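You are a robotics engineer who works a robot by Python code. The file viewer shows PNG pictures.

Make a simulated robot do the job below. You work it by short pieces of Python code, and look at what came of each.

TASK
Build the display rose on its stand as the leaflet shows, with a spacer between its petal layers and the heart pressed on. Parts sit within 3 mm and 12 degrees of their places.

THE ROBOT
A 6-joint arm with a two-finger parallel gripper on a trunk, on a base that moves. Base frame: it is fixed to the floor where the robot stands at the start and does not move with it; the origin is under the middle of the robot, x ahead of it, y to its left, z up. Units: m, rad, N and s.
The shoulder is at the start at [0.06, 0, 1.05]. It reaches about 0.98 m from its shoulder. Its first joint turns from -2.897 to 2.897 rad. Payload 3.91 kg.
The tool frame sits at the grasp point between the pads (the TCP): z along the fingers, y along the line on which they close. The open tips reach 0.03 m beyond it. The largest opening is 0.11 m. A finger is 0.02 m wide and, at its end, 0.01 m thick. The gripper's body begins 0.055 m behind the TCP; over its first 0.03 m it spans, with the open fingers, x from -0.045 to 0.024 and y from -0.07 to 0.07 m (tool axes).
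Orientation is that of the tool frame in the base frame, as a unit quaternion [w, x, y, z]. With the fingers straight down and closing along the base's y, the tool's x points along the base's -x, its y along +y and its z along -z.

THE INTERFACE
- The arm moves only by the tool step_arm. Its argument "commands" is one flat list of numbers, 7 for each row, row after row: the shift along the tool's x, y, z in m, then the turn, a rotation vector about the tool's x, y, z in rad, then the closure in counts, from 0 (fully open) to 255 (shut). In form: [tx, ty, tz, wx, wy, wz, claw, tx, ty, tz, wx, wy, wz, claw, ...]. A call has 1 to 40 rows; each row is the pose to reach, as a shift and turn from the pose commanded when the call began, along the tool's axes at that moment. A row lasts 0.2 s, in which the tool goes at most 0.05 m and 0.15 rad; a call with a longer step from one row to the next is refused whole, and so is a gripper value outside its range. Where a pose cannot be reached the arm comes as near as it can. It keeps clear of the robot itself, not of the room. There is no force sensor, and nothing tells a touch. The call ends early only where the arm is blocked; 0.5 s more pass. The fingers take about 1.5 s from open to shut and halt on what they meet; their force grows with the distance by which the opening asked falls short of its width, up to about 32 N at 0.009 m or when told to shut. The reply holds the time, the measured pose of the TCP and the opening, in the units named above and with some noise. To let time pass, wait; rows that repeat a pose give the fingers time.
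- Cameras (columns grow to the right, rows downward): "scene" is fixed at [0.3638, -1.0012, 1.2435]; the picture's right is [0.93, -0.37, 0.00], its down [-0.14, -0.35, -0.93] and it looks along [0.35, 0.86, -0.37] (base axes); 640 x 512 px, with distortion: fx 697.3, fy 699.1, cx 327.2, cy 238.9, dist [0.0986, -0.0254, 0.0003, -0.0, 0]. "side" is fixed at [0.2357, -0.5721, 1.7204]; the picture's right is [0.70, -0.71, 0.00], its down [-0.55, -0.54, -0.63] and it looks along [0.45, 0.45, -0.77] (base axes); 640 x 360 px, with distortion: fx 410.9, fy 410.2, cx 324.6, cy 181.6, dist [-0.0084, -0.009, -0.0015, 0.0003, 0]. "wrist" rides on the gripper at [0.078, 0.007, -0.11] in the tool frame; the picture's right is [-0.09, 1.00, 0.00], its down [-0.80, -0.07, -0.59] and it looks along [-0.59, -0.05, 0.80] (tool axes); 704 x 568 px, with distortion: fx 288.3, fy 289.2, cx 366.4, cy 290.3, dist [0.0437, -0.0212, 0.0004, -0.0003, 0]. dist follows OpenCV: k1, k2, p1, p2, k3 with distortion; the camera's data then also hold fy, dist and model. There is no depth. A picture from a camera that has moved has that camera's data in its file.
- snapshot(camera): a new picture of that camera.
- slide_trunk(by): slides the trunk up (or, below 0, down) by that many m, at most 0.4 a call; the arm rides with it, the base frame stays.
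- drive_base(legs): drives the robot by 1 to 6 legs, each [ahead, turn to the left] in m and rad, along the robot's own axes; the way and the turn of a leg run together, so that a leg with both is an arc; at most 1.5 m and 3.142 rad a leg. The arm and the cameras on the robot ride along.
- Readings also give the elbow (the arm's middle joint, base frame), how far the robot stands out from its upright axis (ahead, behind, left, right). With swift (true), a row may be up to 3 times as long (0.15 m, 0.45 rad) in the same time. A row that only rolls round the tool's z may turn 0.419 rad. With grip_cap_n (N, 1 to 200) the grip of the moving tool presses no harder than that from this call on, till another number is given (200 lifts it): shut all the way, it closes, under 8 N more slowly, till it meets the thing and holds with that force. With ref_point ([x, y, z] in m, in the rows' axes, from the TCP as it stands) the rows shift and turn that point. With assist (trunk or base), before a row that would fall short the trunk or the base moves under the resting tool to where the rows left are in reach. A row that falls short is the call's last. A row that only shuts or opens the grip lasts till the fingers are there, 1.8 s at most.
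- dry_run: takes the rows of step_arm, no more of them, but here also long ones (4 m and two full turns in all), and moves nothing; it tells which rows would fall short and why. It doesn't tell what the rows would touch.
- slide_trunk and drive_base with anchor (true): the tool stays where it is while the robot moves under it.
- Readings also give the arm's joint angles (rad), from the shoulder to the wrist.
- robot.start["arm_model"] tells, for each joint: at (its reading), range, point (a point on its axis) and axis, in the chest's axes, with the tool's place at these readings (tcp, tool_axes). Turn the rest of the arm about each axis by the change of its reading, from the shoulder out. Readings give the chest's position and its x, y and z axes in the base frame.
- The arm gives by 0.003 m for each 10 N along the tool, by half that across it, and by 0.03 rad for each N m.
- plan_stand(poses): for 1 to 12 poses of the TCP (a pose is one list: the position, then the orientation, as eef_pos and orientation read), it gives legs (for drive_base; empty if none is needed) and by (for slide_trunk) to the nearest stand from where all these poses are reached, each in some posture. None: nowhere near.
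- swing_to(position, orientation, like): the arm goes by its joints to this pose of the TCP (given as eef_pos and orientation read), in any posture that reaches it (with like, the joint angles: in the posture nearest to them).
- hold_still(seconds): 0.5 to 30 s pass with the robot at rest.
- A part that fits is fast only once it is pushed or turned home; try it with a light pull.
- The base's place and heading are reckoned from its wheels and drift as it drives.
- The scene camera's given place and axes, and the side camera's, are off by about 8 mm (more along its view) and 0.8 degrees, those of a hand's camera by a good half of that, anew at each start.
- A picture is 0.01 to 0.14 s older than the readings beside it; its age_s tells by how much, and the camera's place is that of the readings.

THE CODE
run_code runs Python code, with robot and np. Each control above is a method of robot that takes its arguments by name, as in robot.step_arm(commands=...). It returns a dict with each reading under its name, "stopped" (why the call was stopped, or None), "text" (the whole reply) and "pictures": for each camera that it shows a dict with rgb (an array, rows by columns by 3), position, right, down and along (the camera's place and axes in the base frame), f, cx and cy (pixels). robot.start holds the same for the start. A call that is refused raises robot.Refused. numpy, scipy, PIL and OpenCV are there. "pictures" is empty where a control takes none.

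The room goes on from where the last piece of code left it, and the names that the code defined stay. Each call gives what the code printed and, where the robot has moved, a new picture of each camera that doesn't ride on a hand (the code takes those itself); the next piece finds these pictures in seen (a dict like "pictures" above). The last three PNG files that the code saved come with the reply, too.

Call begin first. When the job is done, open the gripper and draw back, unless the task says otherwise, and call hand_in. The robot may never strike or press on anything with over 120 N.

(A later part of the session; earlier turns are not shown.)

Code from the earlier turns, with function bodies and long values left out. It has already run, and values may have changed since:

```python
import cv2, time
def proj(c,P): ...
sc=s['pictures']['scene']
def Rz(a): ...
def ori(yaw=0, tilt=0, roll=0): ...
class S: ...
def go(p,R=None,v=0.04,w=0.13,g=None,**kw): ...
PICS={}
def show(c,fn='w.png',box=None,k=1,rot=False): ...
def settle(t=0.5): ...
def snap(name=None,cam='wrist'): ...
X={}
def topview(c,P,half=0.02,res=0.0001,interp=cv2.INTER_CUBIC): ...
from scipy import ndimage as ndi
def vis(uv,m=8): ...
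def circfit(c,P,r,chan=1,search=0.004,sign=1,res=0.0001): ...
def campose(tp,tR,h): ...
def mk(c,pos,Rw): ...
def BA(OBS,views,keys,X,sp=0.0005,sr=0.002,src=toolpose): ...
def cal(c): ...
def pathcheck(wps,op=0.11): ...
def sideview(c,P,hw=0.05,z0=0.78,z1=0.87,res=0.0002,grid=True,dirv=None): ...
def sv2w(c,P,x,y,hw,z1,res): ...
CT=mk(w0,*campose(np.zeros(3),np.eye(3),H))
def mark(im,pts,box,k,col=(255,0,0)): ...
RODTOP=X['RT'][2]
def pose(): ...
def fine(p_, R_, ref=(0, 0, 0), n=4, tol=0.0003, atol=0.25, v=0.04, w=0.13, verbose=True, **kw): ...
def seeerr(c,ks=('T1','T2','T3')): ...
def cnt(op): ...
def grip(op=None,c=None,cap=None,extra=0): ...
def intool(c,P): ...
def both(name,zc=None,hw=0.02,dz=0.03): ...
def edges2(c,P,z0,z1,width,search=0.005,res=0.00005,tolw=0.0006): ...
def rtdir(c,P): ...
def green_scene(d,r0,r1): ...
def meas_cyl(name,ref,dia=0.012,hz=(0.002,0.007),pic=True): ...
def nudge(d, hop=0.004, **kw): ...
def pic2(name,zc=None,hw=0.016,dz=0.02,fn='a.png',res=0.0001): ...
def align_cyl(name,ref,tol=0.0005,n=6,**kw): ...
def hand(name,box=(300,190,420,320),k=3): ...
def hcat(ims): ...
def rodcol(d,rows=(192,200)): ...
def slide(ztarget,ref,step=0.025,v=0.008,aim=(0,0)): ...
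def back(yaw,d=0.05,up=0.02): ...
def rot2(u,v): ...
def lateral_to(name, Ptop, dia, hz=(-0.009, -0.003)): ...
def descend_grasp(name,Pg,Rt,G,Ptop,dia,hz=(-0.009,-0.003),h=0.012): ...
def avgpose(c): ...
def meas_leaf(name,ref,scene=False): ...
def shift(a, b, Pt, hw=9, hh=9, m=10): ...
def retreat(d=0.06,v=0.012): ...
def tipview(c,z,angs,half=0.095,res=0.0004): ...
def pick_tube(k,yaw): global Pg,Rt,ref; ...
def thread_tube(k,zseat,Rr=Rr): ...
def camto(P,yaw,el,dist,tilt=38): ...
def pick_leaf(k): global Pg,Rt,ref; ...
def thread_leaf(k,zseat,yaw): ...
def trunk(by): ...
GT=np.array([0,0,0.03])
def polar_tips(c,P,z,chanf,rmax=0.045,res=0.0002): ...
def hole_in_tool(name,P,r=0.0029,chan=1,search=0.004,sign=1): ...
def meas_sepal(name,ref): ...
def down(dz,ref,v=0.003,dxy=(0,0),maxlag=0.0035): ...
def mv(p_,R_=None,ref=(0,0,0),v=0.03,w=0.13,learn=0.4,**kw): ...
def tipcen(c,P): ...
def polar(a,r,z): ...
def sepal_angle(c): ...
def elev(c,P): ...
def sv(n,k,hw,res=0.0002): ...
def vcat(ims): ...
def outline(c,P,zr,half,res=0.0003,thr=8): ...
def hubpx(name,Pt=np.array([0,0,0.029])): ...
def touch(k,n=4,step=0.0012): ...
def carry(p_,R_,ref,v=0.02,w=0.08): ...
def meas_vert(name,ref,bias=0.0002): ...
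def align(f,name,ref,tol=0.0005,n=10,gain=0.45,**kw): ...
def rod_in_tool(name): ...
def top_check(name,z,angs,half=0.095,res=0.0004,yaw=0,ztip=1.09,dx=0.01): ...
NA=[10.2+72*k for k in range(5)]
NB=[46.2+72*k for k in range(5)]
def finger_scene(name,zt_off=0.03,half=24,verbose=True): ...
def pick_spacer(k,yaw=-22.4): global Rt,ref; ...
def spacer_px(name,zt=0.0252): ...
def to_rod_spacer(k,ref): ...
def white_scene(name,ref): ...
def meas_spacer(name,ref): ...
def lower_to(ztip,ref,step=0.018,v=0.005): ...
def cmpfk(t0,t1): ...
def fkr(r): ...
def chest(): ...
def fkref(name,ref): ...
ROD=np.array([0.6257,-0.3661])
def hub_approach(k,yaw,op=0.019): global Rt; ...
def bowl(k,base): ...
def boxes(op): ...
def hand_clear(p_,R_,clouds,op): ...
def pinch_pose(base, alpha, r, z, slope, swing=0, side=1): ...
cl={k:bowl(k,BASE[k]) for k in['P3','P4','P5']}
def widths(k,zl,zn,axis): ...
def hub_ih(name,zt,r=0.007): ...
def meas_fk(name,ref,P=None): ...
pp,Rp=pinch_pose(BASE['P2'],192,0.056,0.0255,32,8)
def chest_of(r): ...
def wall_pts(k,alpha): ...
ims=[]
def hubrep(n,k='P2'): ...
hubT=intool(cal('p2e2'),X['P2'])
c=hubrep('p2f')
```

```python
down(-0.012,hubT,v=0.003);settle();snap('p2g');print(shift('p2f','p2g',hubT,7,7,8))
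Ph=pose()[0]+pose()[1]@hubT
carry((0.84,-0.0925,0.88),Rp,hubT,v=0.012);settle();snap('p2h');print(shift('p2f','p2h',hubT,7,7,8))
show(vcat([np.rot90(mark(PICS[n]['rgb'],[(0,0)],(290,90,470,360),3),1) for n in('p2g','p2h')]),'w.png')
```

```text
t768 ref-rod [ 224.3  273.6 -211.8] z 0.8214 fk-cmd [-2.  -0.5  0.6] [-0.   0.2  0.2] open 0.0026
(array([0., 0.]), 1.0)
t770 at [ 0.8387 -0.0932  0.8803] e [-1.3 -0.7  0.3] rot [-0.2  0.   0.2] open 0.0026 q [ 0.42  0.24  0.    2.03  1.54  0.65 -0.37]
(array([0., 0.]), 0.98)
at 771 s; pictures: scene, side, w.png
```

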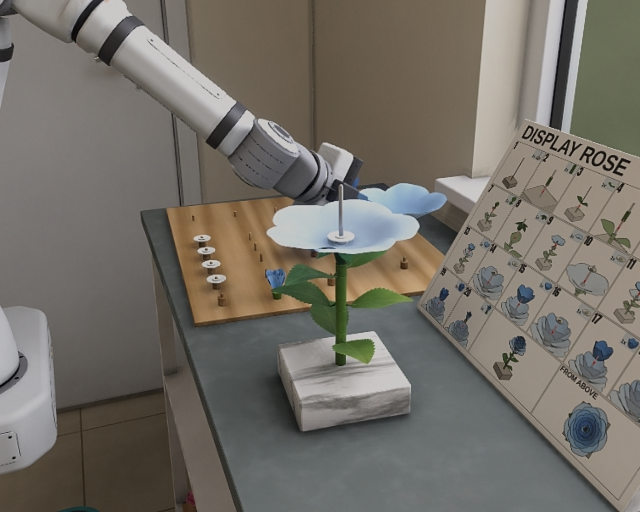

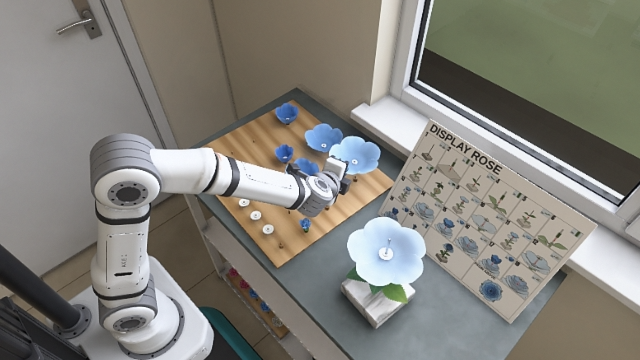

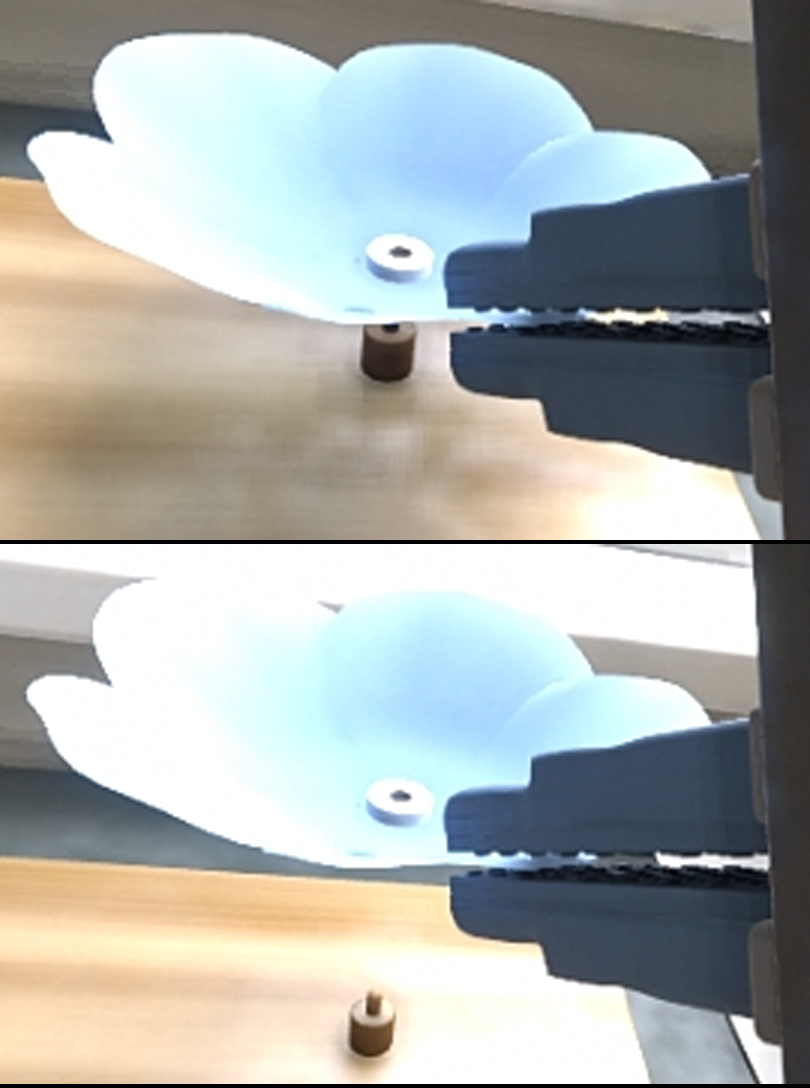

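```python
Rq=Rz(-37.5)@Rp
wps=[((0.80,-0.0925,1.0),Rp),((0.76,-0.12,1.12),Rp),((ROD[0],ROD[1],1.12),Rq),((ROD[0],ROD[1],1.045),Rq),((ROD[0],ROD[1],0.9825),Rq)]
pathcheck([(np.array(P)-R_@hubT,R_) for P,R_ in wps],0.003)
from scipy.spatial import cKDTree
cl3={'leaflet':cl['leaflet'],'P1':bowl('P1',np.r_[ROD,0.9658])}
kd=cKDTree(cl['leaflet'])
for P,R_ in wps: print(P,hand_clear(np.array(P)-R_@hubT,R_,cl3,0.003),'bowl-leaflet %.3f'%kd.query(bowl('P2',np.array(P)-[0,0,0.0065]))[0].min())
ims=[]
for n in('p2a','p2b','p2c','p2d','p2e0','p2e2','p2e3'):
    c=cal(n);u,v=proj(c,X['P2']);b=(int(u)-16,int(v)-16,int(u)+17,int(v)+17);ims.append(np.rot90(mark(c['rgb'],[(u,v)],b,8),1))
c=cal('p2h');u,v=proj(CT,hubT);b=(int(u)-16,int(v)-16,int(u)+17,int(v)+17);ims.append(np.rot90(mark(c['rgb'],[(u,v)],b,8),1))
show(vcat([hcat(ims[:4]),hcat(ims[4:])]),'w.png')
```

```text
max joint step 0.09 rod 0.047 leaflet 0.144 lowest 0.899 q [ 0.99 -0.11  0.    2.14  1.25  0.63  0.05]
(0.8, -0.0925, 1.0) leaflet 206(tip) P1 109(wrist) lowest 1.009 bowl-leaflet 0.119
(0.76, -0.12, 1.12) leaflet 284(tip) P1 172(body) lowest 1.129 bowl-leaflet 0.190
(np.float64(0.6257), np.float64(-0.3661), 1.12) leaflet 379(tip) P1 145(tip) lowest 1.129 bowl-leaflet 0.276
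(np.float64(0.6257), np.float64(-0.3661), 1.045) leaflet 341(tip) P1 71(tip) lowest 1.054 bowl-leaflet 0.238
(np.float64(0.6257), np.float64(-0.3661), 0.9825) leaflet 309(tip) P1 10(tip) lowest 0.991 bowl-leaflet 0.207
at 771 s; pictures: w.png
```

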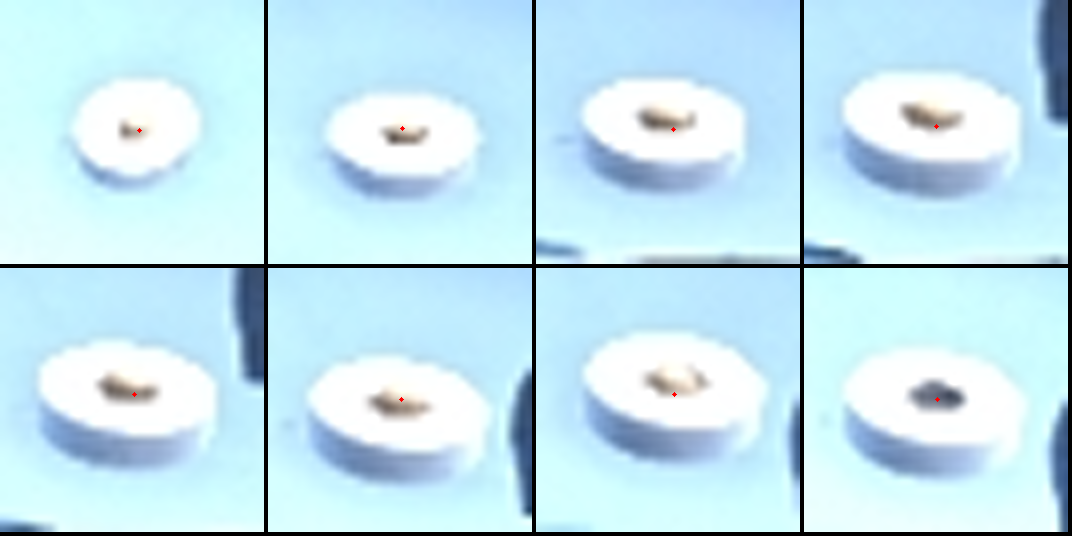

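```python
for P,R_ in wps[:3]: carry(P,R_,hubT,v=0.02,w=0.06)
settle();snap('p2i');print(shift('p2h','p2i',hubT,7,7,8))
show(np.rot90(PICS['p2i']['rgb'],1),'w.png')
s_=snap('p2i_s','scene');show(s_,'a.png',box=(220,40,440,270),k=4)
```

```text
t773 at [ 0.7992 -0.0918  0.9997] e [-0.8  0.7 -0.3] rot [-0.1  0.1  0.2] open 0.0026 q [0.46 0.03 0.   1.94 1.17 0.75 0.08]
t775 at [ 0.7594 -0.1199  1.1193] e [-0.6  0.1 -0.7] rot [-0.2  0.1  0.1] open 0.0026 q [ 0.57 -0.07  0.    1.72  0.96  1.    0.38]
t778 at [ 0.6247 -0.3664  1.1205] e [-1.  -0.3  0.5] rot [-0.2 -0.1 -0. ] open 0.0026 q [ 1.   -0.17  0.    1.82  0.87  0.82  0.55]
(array([ 0.  , -0.25]), 0.97)
at 778 s; pictures: scene, side, w.png, a.png
```

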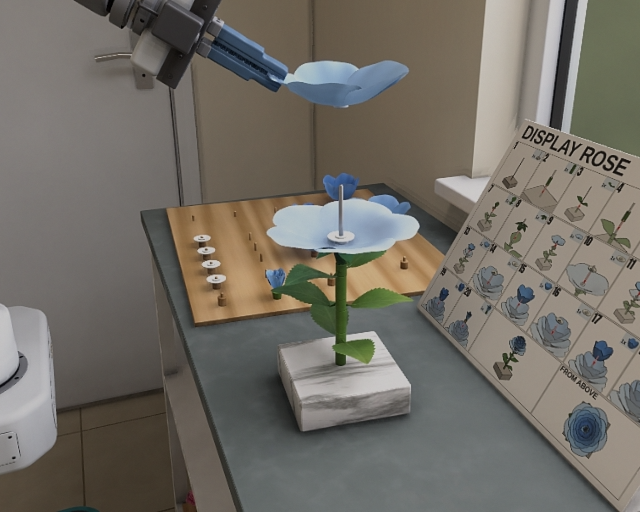

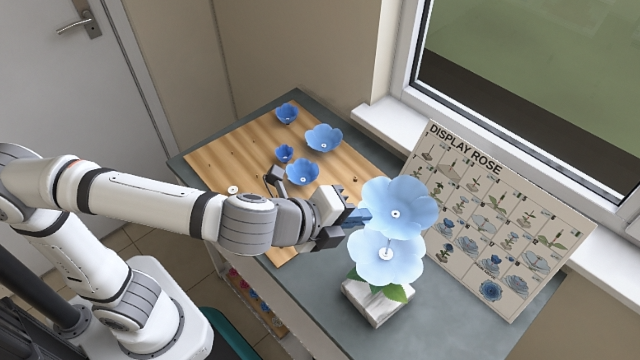

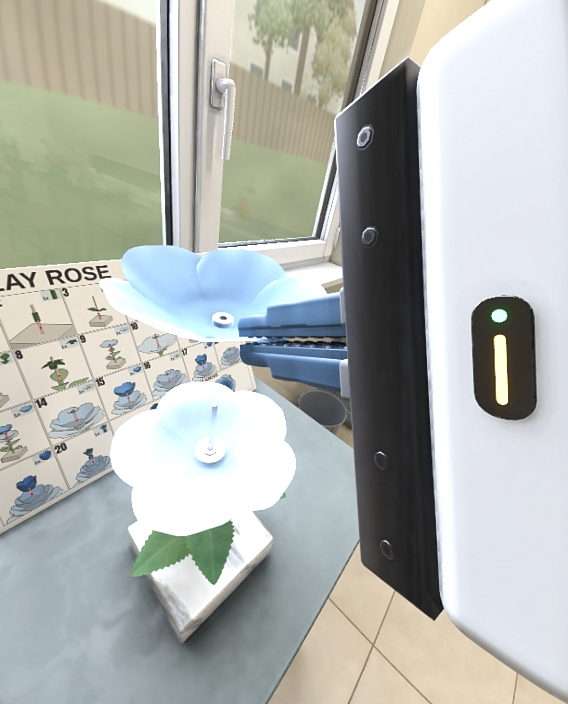

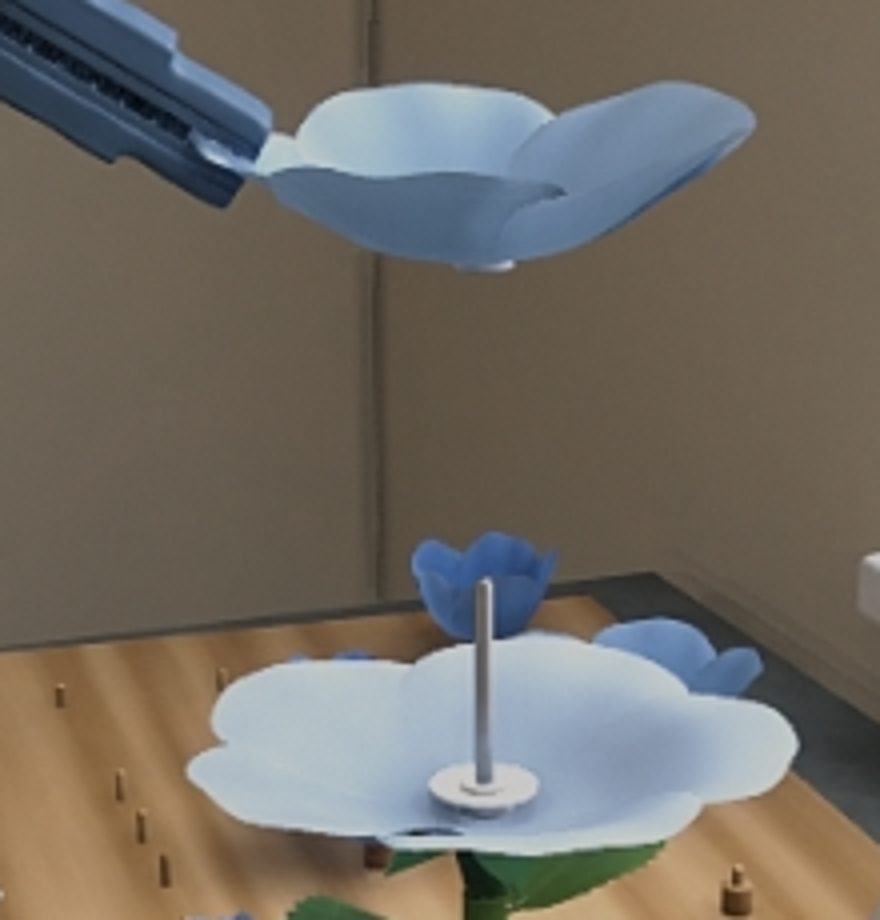

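```python
def colcen(im,r0,r1,c0,c1,w):
    g=im[r0:r1+1,c0:c1+1].astype(float).mean(0);x=np.arange(0,c1-c0,0.02)
    gi=np.stack([np.interp(x,np.arange(c1-c0+1),g[:,k]) for k in range(3)],1);d=np.linalg.norm(ndi.gaussian_filter1d(gi,20,axis=0,order=1),axis=1)**0.5
    best=(0,)
    for wd in np.arange(w-1.2,w+1.2,0.04):
        n=int(wd/0.02);s_=d[:-n]*d[n:];i=s_.argmax()
        if s_[i]>best[0]: best=(s_[i],c0+x[i]+wd/2,wd)
    return round(best[1],2),round(best[2],2)
im=PICS['p2i_s']['rgb']
print('rod',colcen(im,203,212,333,349,4.8),colcen(im,215,228,333,349,4.8),'tube',colcen(im,270,280,328,353,11),colcen(im,340,343,328,353,10),colcen(im,352,360,328,353,10))
print('hub',colcen(im,106,106,328,354,14.3),colcen(im,107,107,328,354,14))
print(proj(sc,[np.r_[ROD,z] for z in(0.82,0.95,1.0333,1.114)]))
def rod_wrist(n,ref):
    c=cal(n);P=c['tp']+c['tR']@ref;zt=min(RODTOP-0.003,P[2]-0.024)
    u,w_=edges2(c,np.r_[ROD,RODTOP],max(0.984,zt-0.025),zt,0.005,0.004);rt=rtdir(c,np.r_[ROD,RODTOP])
    return (P[:2]-ROD)@rt-u,u,w_,rt
c=cal('p2i');Q,s_=circfit(c,c['tp']+c['tR']@hubT,0.0029,chan=1,res=0.00005,search=0.003);print(intool(c,Q)*1e3,s_)
for z in(1.09,1.07,1.056):
    carry(np.r_[ROD,z],Rq,hubT,v=0.01);settle();n='p2j%d'%(z*1000);snap(n);snap(n+'_s','scene');print(rod_wrist(n,hubT))
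show(hcat([cv2.resize(PICS[n+'_s']['rgb'][90:240,300:380],None,fx=4,fy=4,interpolation=cv2.INTER_CUBIC) for n in('p2i','p2j1090','p2j1070','p2j1056')]),'a.png')
c=cal(n);show(sideview(c,np.r_[ROD,RODTOP],0.025,0.97,1.07,0.00012),'w.png')
```

```text
rod (np.float64(339.96), np.float64(3.6)) (np.float64(339.96), np.float64(3.6)) tube (np.float64(340.7), np.float64(11.2)) (np.float64(340.18), np.float64(10.6)) (np.float64(340.1), np.float64(10.76))
hub (np.float64(340.25), np.float64(14.9)) (np.float64(340.24), np.float64(13.64))
[[332.1374 360.0634]
 [332.4396 254.5705]
 [332.6683 179.7028]
 [332.9236 100.2925]]
[-7.7061 14.0625 88.2169] 78.5677261352539
t779 at [ 0.6258 -0.3662  1.0902] e [ 0.1 -0.1  0.2] rot [-0.2 -0.2  0. ] open 0.0026 q [ 1.   -0.17  0.    1.9   0.94  0.77  0.46]
(np.float64(0.000246950430626905), np.float64(-4.99999999999997e-05), 0.0044, array([-0.6908, -0.723 ]))
t781 at [ 0.6262 -0.3664  1.0705] e [ 0.5 -0.3  0.5] rot [-0.1 -0.2  0.1] open 0.0026 q [ 1.   -0.16  0.    1.95  0.98  0.74  0.4 ]
(np.float64(0.00029860529351233945), np.float64(-0.00032500000000000064), 0.00455, array([-0.691 , -0.7229]))
t782 at [ 0.6259 -0.3665  1.0571] e [ 0.2 -0.4  1.1] rot [-0.2 -0.3 -0. ] open 0.0026 q [ 1.   -0.16  0.    1.98  1.02  0.71  0.35]
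(np.float64(0.00036634461602844885), np.float64(-0.0001250000000000001), 0.00455, array([-0.6908, -0.7231]))
at 782 s; pictures: scene, side, a.png, w.png
```

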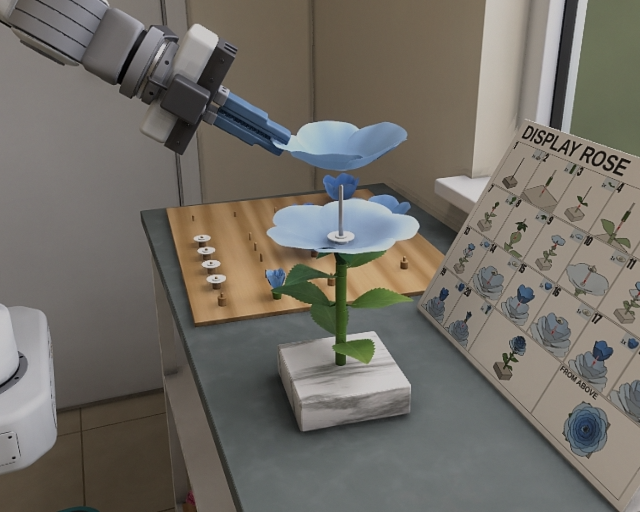

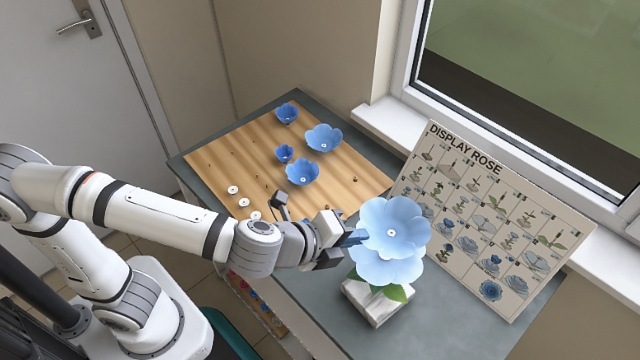

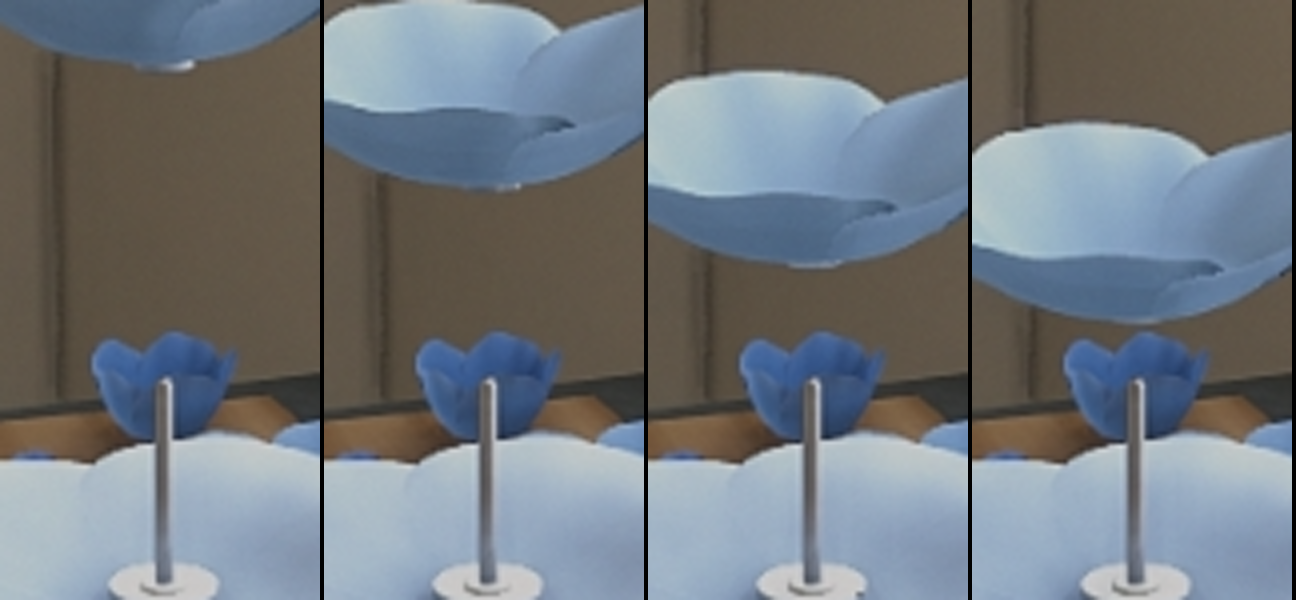

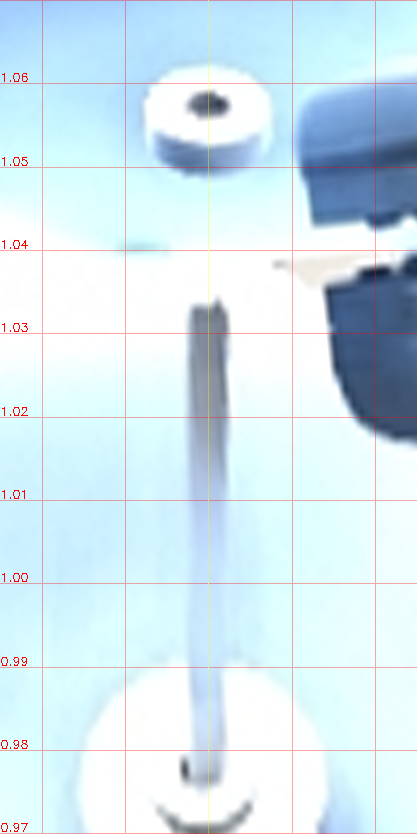

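```python
hubT=hubT+np.array([0.00005,0.0002,0.0002])
def meas_pinch(name,ref):
    snap(name);snap(name+'_s','scene');F=fkref(name,ref)[:2]-ROD
    l,u,w_,rt=rod_wrist(name,ref);dp=np.array([-rt[1],rt[0]])
    if not(0.004<w_<0.0056 and abs(u)<0.0012): l=F@rt;print('(rod not seen)',end='')
    e=rt*(0.7*l+0.3*F@rt)+dp*(F@dp);print('lat %.2f u %.2f w %.1f FK'%(l*1e3,u*1e3,w_*1e3),(F*1e3).round(2),'e',(e*1e3).round(2),'z %.4f'%fkref(name,ref)[2]);return e
carry(np.r_[ROD,1.0435],Rq,hubT,v=0.004);settle()
print(align(meas_pinch,'p2k',hubT))
pic2('p2k',1.03,0.02,0.025,res=0.00008)
```

```text
t784 at [ 0.6257 -0.3659  1.0427] e [ 0.   0.2 -0.8] rot [-0.1 -0.1  0. ] open 0.0026 q [ 1.   -0.15  0.    2.01  1.05  0.7   0.3 ]
lat -0.01 u -0.15 w 4.6 FK [0.15 0.03] e [ 0.1  -0.03] z 1.0430
True
at 784 s; pictures: scene, side, a.png
```

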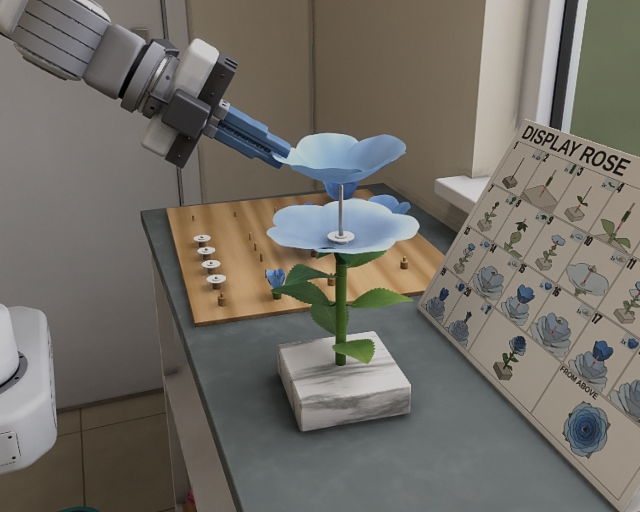

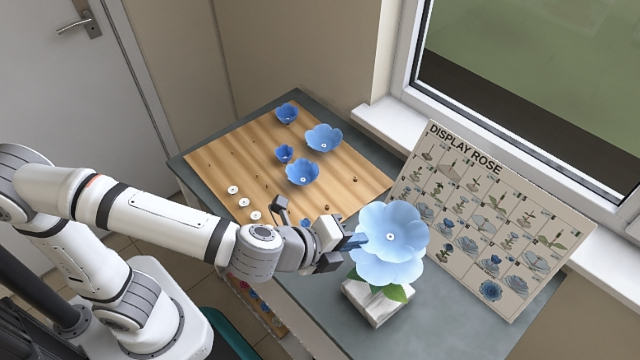

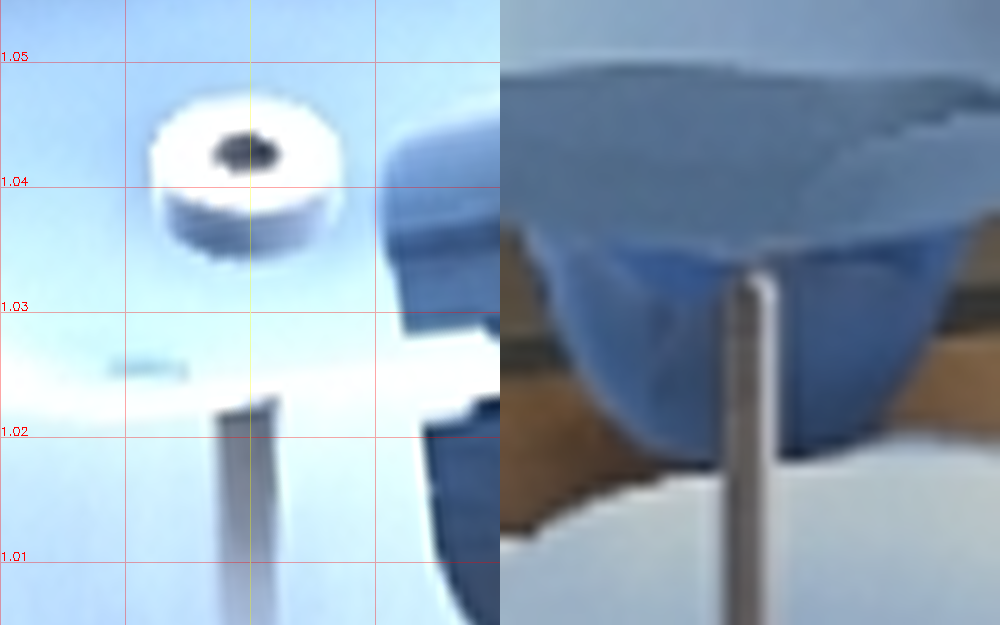

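```python
ims=[]
for i,dz in enumerate((0.006,0.004,0.005)):
    down(dz,hubT,v=0.002);n='p2l%d'%i;snap(n);s_=shift('p2k',n,hubT,9,9,8);print(s_)
    ims.append(sideview(cal(n),np.r_[ROD,RODTOP],0.015,1.005,1.05,0.0001))
    if abs(s_[0]).max()>1.6: break
show(hcat(ims),'w.png')
```

```text
t785 ref-rod [0.2 0.1 4.9] z 1.0382 fk-cmd [-1.8 -0.   3. ] [-0.2 -0.2  0. ] open 0.0026
(array([0., 0.]), 0.99)
t786 ref-rod [ 0.1  0.1 -0.4] z 1.0329 fk-cmd [-2.  -0.3  1.8] [ 0.  -0.2  0.2] open 0.0026
(array([0. , 0.5]), 0.85)
t787 ref-rod [-0.4 -0.4 -4.3] z 1.0290 fk-cmd [-2.4 -0.4  2.7] [-0.3 -0.2  0. ] open 0.0026
(array([0.25, 0.  ]), 0.85)
at 787 s; pictures: scene, side, w.png
```

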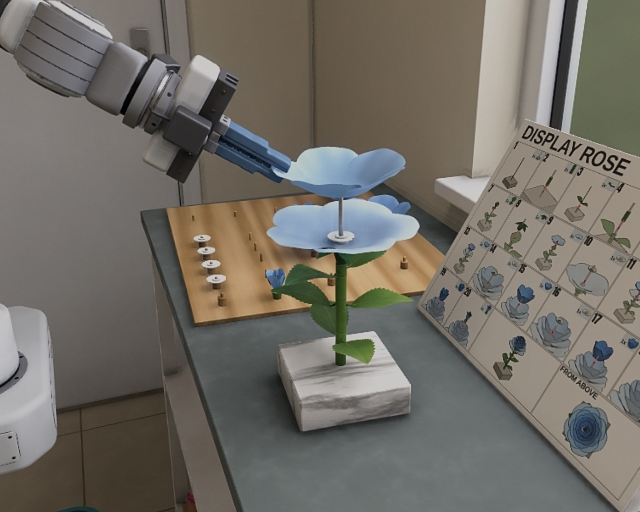

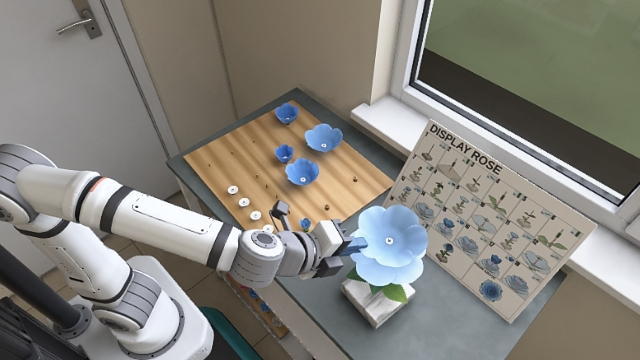

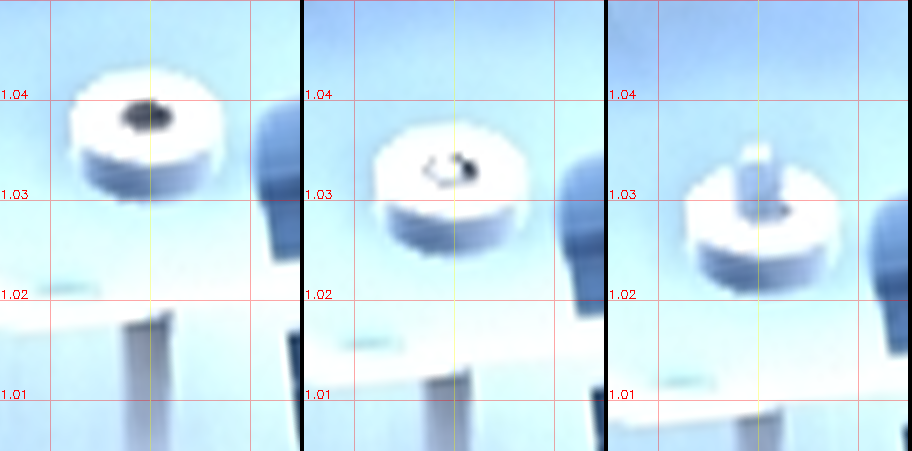

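```python
def slide2(ztarget,ref,base,step=0.012,v=0.004,maxlag=0.006,tag='sl',px=2.0):
    i=0
    while True:
        P=pose()[0]+pose()[1]@ref;dz=min(step,P[2]-ztarget)
        if dz<0.0008: return True
        down(dz,ref,v,np.clip(-0.4*(P[:2]-ROD),-0.0004,0.0004),maxlag);snap(tag);s_=shift(base,tag,ref+S.R.T@np.array([0,0,-0.003]),10,10,8);print('   ',s_)
        if abs(s_[0]).max()>px: return False
        if dz<step: return True
print(slide2(0.985,hubT,'p2l2'))
snap('sl_s','scene');pic2('sl',0.995,0.04,0.04,res=0.00014)
```

```text
t788 ref-rod [  0.3   0.2 -17. ] z 1.0162 fk-cmd [-1.8 -0.2  2.2] [-0.1 -0.1  0.1] open 0.0026
    (array([0., 0.]), 0.96)
t789 ref-rod [  0.3  -0.4 -29.1] z 1.0042 fk-cmd [-1.8 -0.9  2.1] [-0.  -0.2  0.2] open 0.0026
    (array([0., 0.]), 0.98)
t790 ref-rod [  0.2   0.  -41.9] z 0.9913 fk-cmd [-1.6 -0.4  1.3] [-0.1 -0.1  0. ] open 0.0026
    (array([0., 0.]), 0.97)
t791 ref-rod [  0.4   0.1 -48.2] z 0.9851 fk-cmd [-1.4 -0.3  1.4] [-0.1 -0.2  0.1] open 0.0026
    (array([0., 0.]), 0.97)
True
at 791 s; pictures: scene, side, a.png
```

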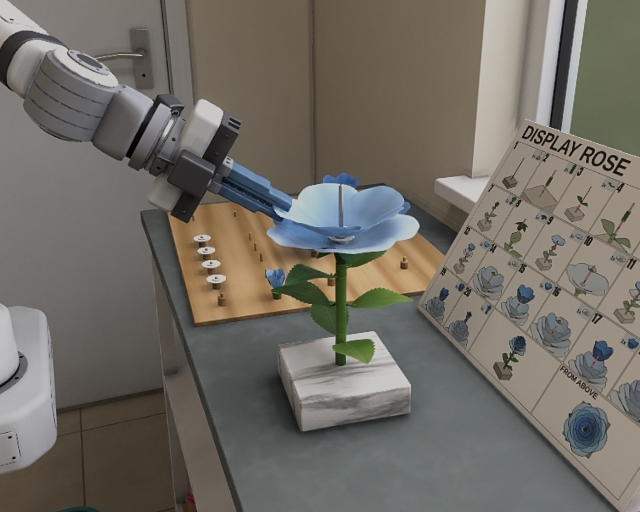

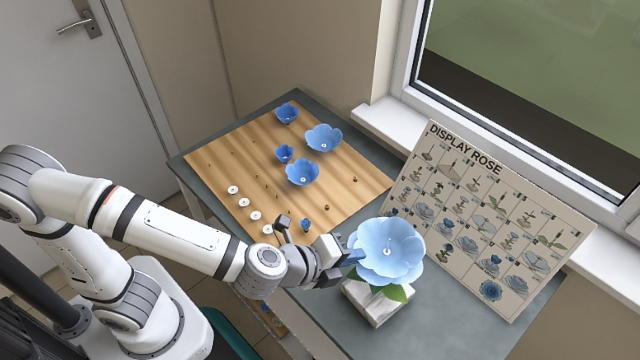

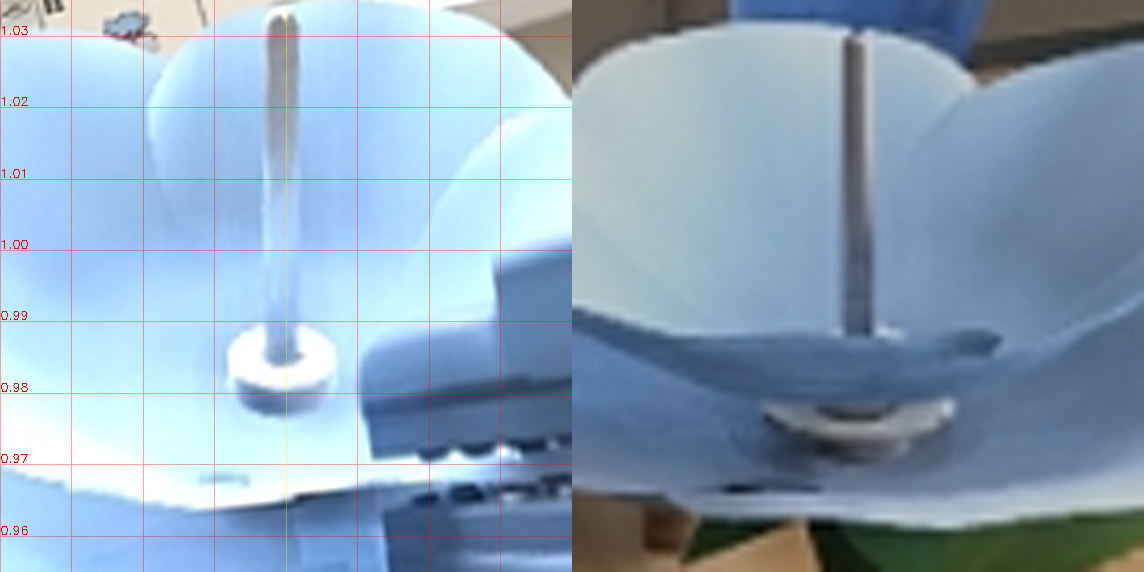

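```python
down(0.002,hubT,0.002,maxlag=0.006);snap('p2m');print(shift('p2l2','p2m',hubT,10,10,8))
grip(0.010,extra=2);settle();snap('p2n');snap('p2n_s','scene');print(shift('p2m','p2n',hubT,10,10,8))
show(vcat([np.rot90(mark(PICS[n]['rgb'],[(0,0)],(270,90,470,360),3),1) for n in('p2m','p2n')]),'w.png')
```

```text
t791 ref-rod [  0.2  -0.1 -48.7] z 0.9846 fk-cmd [-1.6 -0.4  2.8] [-0.2 -0.2  0. ] open 0.0026
(array([0., 0.]), 0.96)
grip 232 opening 0.0092
(array([-0.5 , -0.25]), 0.97)
at 793 s; pictures: scene, side, w.png
```

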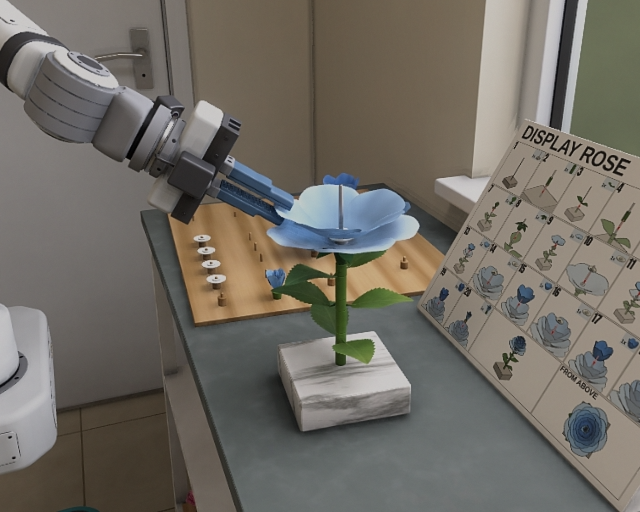

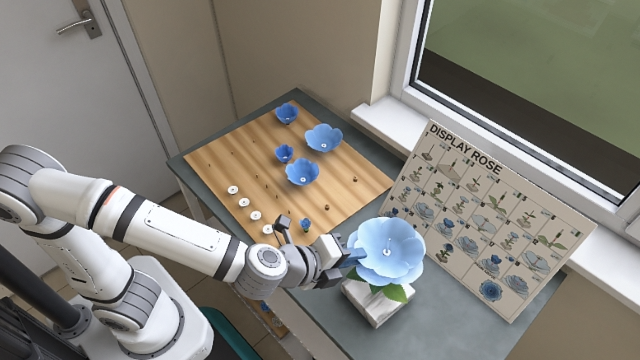

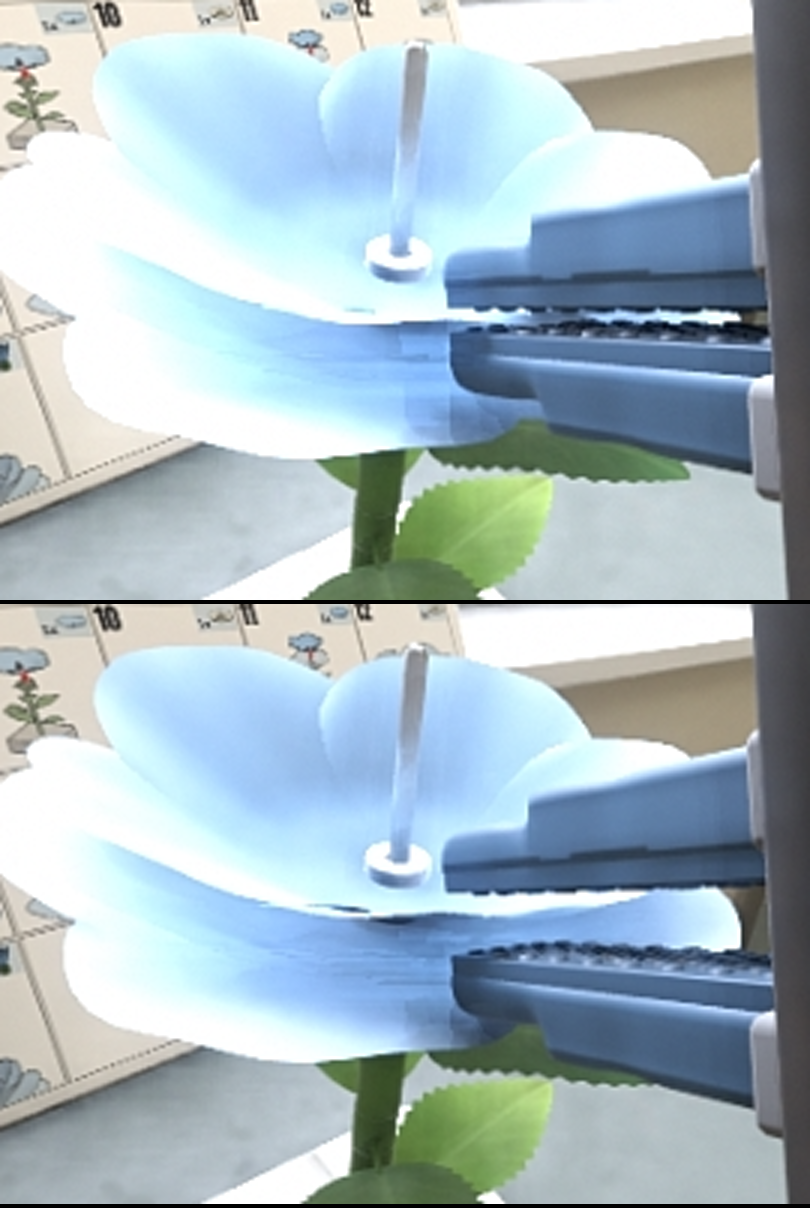

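```python
grip(0.014,extra=1)
retreat(0.04,0.006);retreat(0.03,0.015);go(S.p+[0,0,0.05],v=0.02,quiet=True);settle()
c=cal(snap('p2o'));show(np.rot90(c['rgb'],1),'w.png')
pathcheck([(np.r_[ROD+[-0.05,0.02],1.17],ori(-22.4,0))],0.014)
```

```text
grip 223 opening 0.014
max joint step 0.07 rod 0.109 leaflet 0.367 lowest 1.071 q [ 0.74  0.37  0.    0.85  0.    1.92 -0.35]
at 798 s; pictures: scene, side, w.png
```

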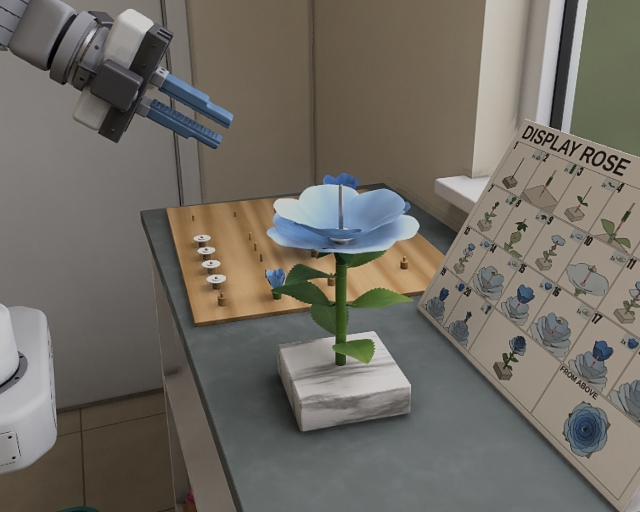

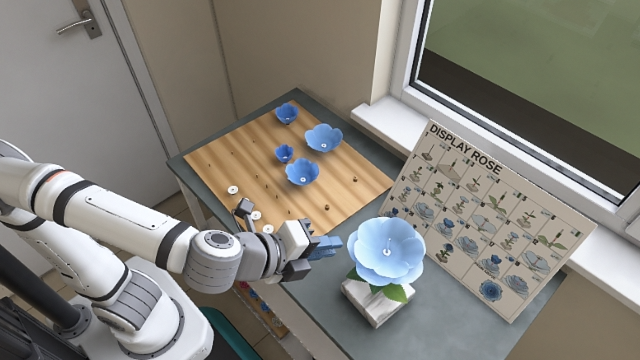

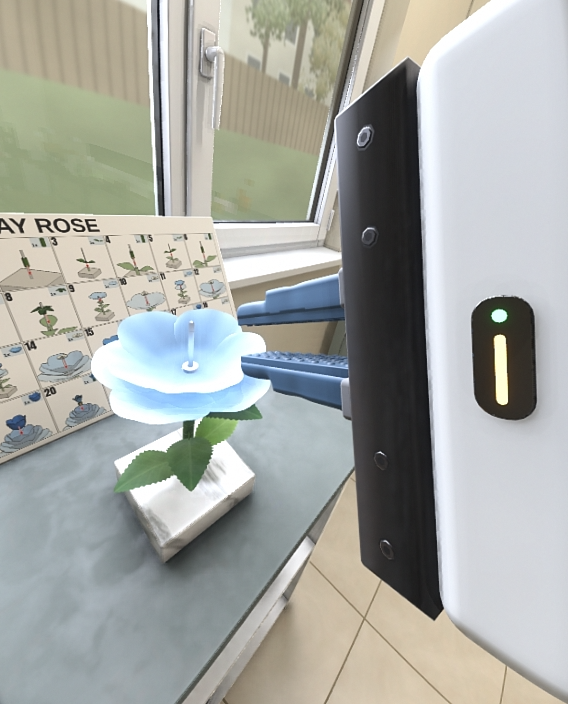

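```python
mv(np.r_[ROD+[-0.05,0.02],1.14],ori(-22.4,0),GT,v=0.03,w=0.12);grip(0.06)
print(NA,NB)
im=top_check('p2top',1.005,NB,yaw=-22.4,ztip=1.10,dx=0.03);show(im,'w.png',k=2)
im2=topview(cal('p2top'),np.r_[ROD,0.984],0.02,0.0001);show(im2,'a.png')
```

```text
t801 at [ 0.576  -0.3457  1.1397] e [ 0.3  0.4 -0.3] rot [ 0.1 -0.1 -0.2] open 0.014 q [ 0.74  0.38  0.    0.83  0.    1.93 -0.34]
grip 116 opening 0.0599
[10.2, 82.2, 154.2, 226.2, 298.2] [46.2, 118.2, 190.2, 262.2, 334.2]
t804 at [ 0.6534 -0.3768  1.0996] e [-0.   0.7 -0.4] rot [-0.3  0.1 -0.2] open 0.0599 q [ 0.69  0.65  0.    0.48 -0.    2.   -0.3 ]
at 804 s; pictures: scene, side, w.png, a.png
```

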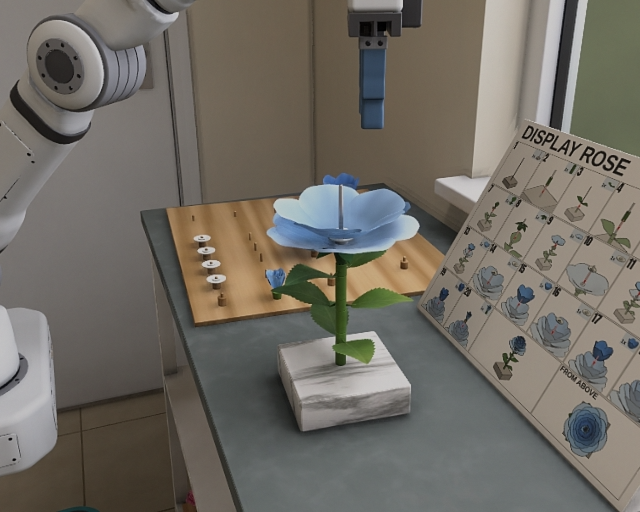

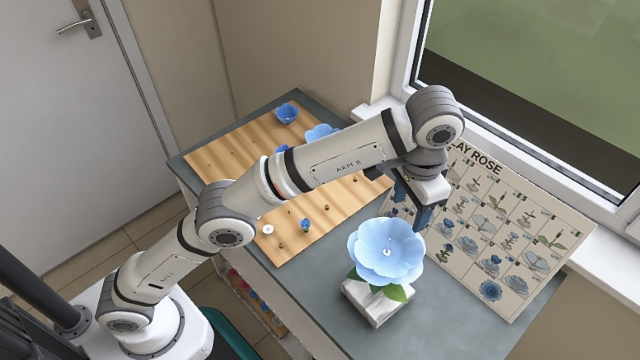

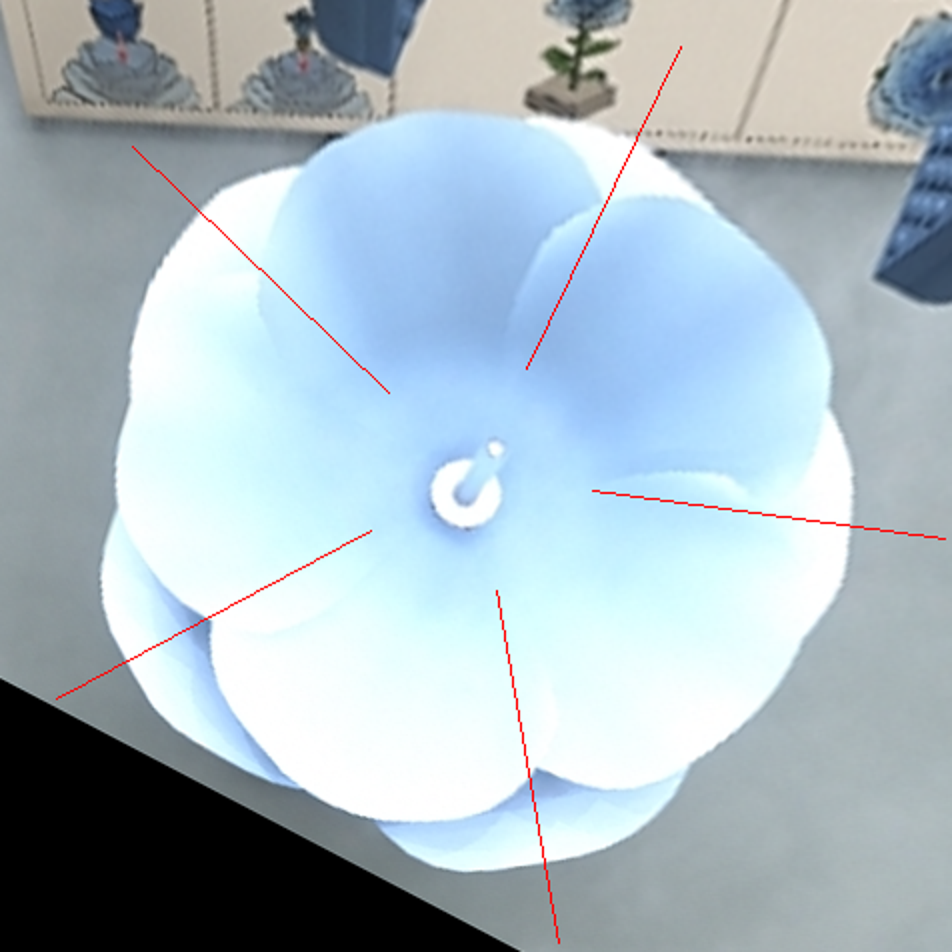

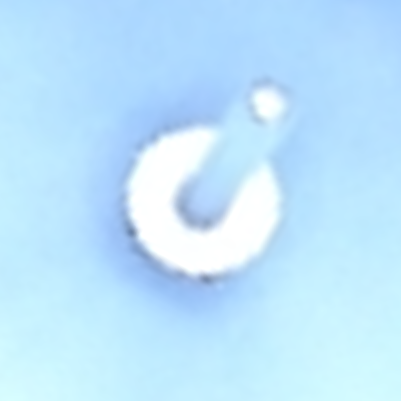

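```python
mv((0.58,-0.20,1.10),ori(-22.4,0),GT,v=0.035);trunk(0.14)
pc,Rc=camto(X['S2']+[0,0,0.002],-10,28,0.17,tilt=30);print(pc,pc+Rc@GT)
pathcheck([(pc+[0,0,0.1],Rc),(pc,Rc)],0.06)
print(hand_clear(pc,Rc,{'P4':cl['P4'],'heart':cl['heart'],'rose':cl['rose']},0.06))
print([k for k in PICS if k.startswith('S') or k.startswith('s')])
```

```text
t806 at [ 0.5799 -0.2004  1.1021] e [-0.1 -0.4  2.1] rot [-0.4  0.  -0.3] open 0.0599 q [ 0.48  0.09  0.    1.34 -0.01  1.72 -0.08]
None [0.1347, -0.0006, 0.9886] [0.5793, -0.2015, 1.1311]
[ 0.5221 -0.0524  0.8306] [ 0.5369 -0.055   0.8046]
unreach [ 0.5288 -0.0688  0.9526] 0.0029041813022006426 [ 0.2103 -0.1479  0.      2.5656  0.0347  0.2683 -0.0405]
unreach [ 0.5221 -0.0524  0.9306] 0.02444089413333251 [ 0.1532 -0.0954  0.      2.5656 -0.0482  0.2354  0.0675]
unreach [ 0.5221 -0.0524  0.9056] 0.031880265386903694 [ 0.1532 -0.0122  0.      2.5656 -0.0638  0.1789  0.0837]
unreach [ 0.5221 -0.0524  0.8806] 0.03795433104135345 [ 0.1531  0.0745  0.      2.5656 -0.1013  0.114   0.1219]
unreach [ 0.5221 -0.0524  0.8556] 0.042573442123560325 [ 0.1529  0.1644  0.      2.5656 -0.2928  0.0411  0.3143]
unreach [ 0.5221 -0.0524  0.8306] 0.045645676199431 [ 0.152   0.2571  0.      2.5656  0.2932 -0.0454 -0.2702]
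max joint step 0.59 rod 0.155 leaflet 0.302 lowest 0.799 q [ 0.15  0.26  0.    2.57  0.29 -0.05 -0.27]
P4 137(tip) heart 74(tip) rose 198(body) lowest 0.800
['sc0', 'sd0', 'se_side', 'se_top', 'SEa', 'SEb0', 'SEb', 'SEc', 'SEd', 'SEe', 'SEe_s', 'SEf', 'SEf_s', 'SEg', 'SEg_s', 'SEk', 'SEk_s', 'SEm', 'SEn', 'SEo', 'SEp', 'SEq', 'SEr', 'S1a', 'S1b', 'S1c', 'S1e', 'S1e_s', 'S1g', 'S1g_s', 'S1h', 'S1h_s', 'S1i', 'S1j', 'S1k', 'S1k_s', 'sl', 'sl_s']
at 809 s; pictures: scene, side
```

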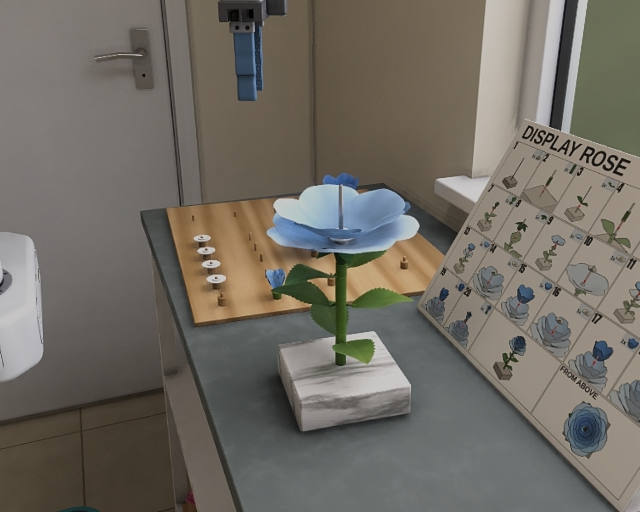

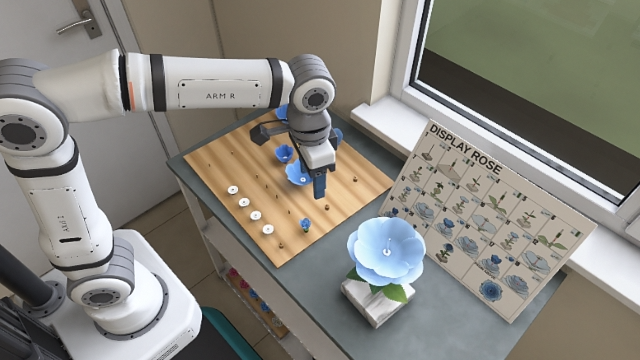

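```python
ims=[]
for n in('S1b','S1c','S1e'):
    ims.append(hand(n,(325,195,410,275),5))
a=hcat(ims)
b=hcat([cv2.resize(PICS['p2i_s']['rgb'][222:252,321:361],None,fx=12,fy=12,interpolation=cv2.INTER_CUBIC),cv2.resize(PICS['S1g_s']['rgb'][165:195,321:361],None,fx=12,fy=12,interpolation=cv2.INTER_CUBIC),cv2.resize(seen['scene']['rgb'][255:290,195:235],None,fx=10,fy=10,interpolation=cv2.INTER_CUBIC)])
show(vcat([a,b]),'w.png')
c=cal('p2j1090');show(sideview(c,np.r_[ROD,RODTOP],0.02,0.955,0.995,0.00006),'a.png')
```

```text
at 809 s; pictures: w.png, a.png
```

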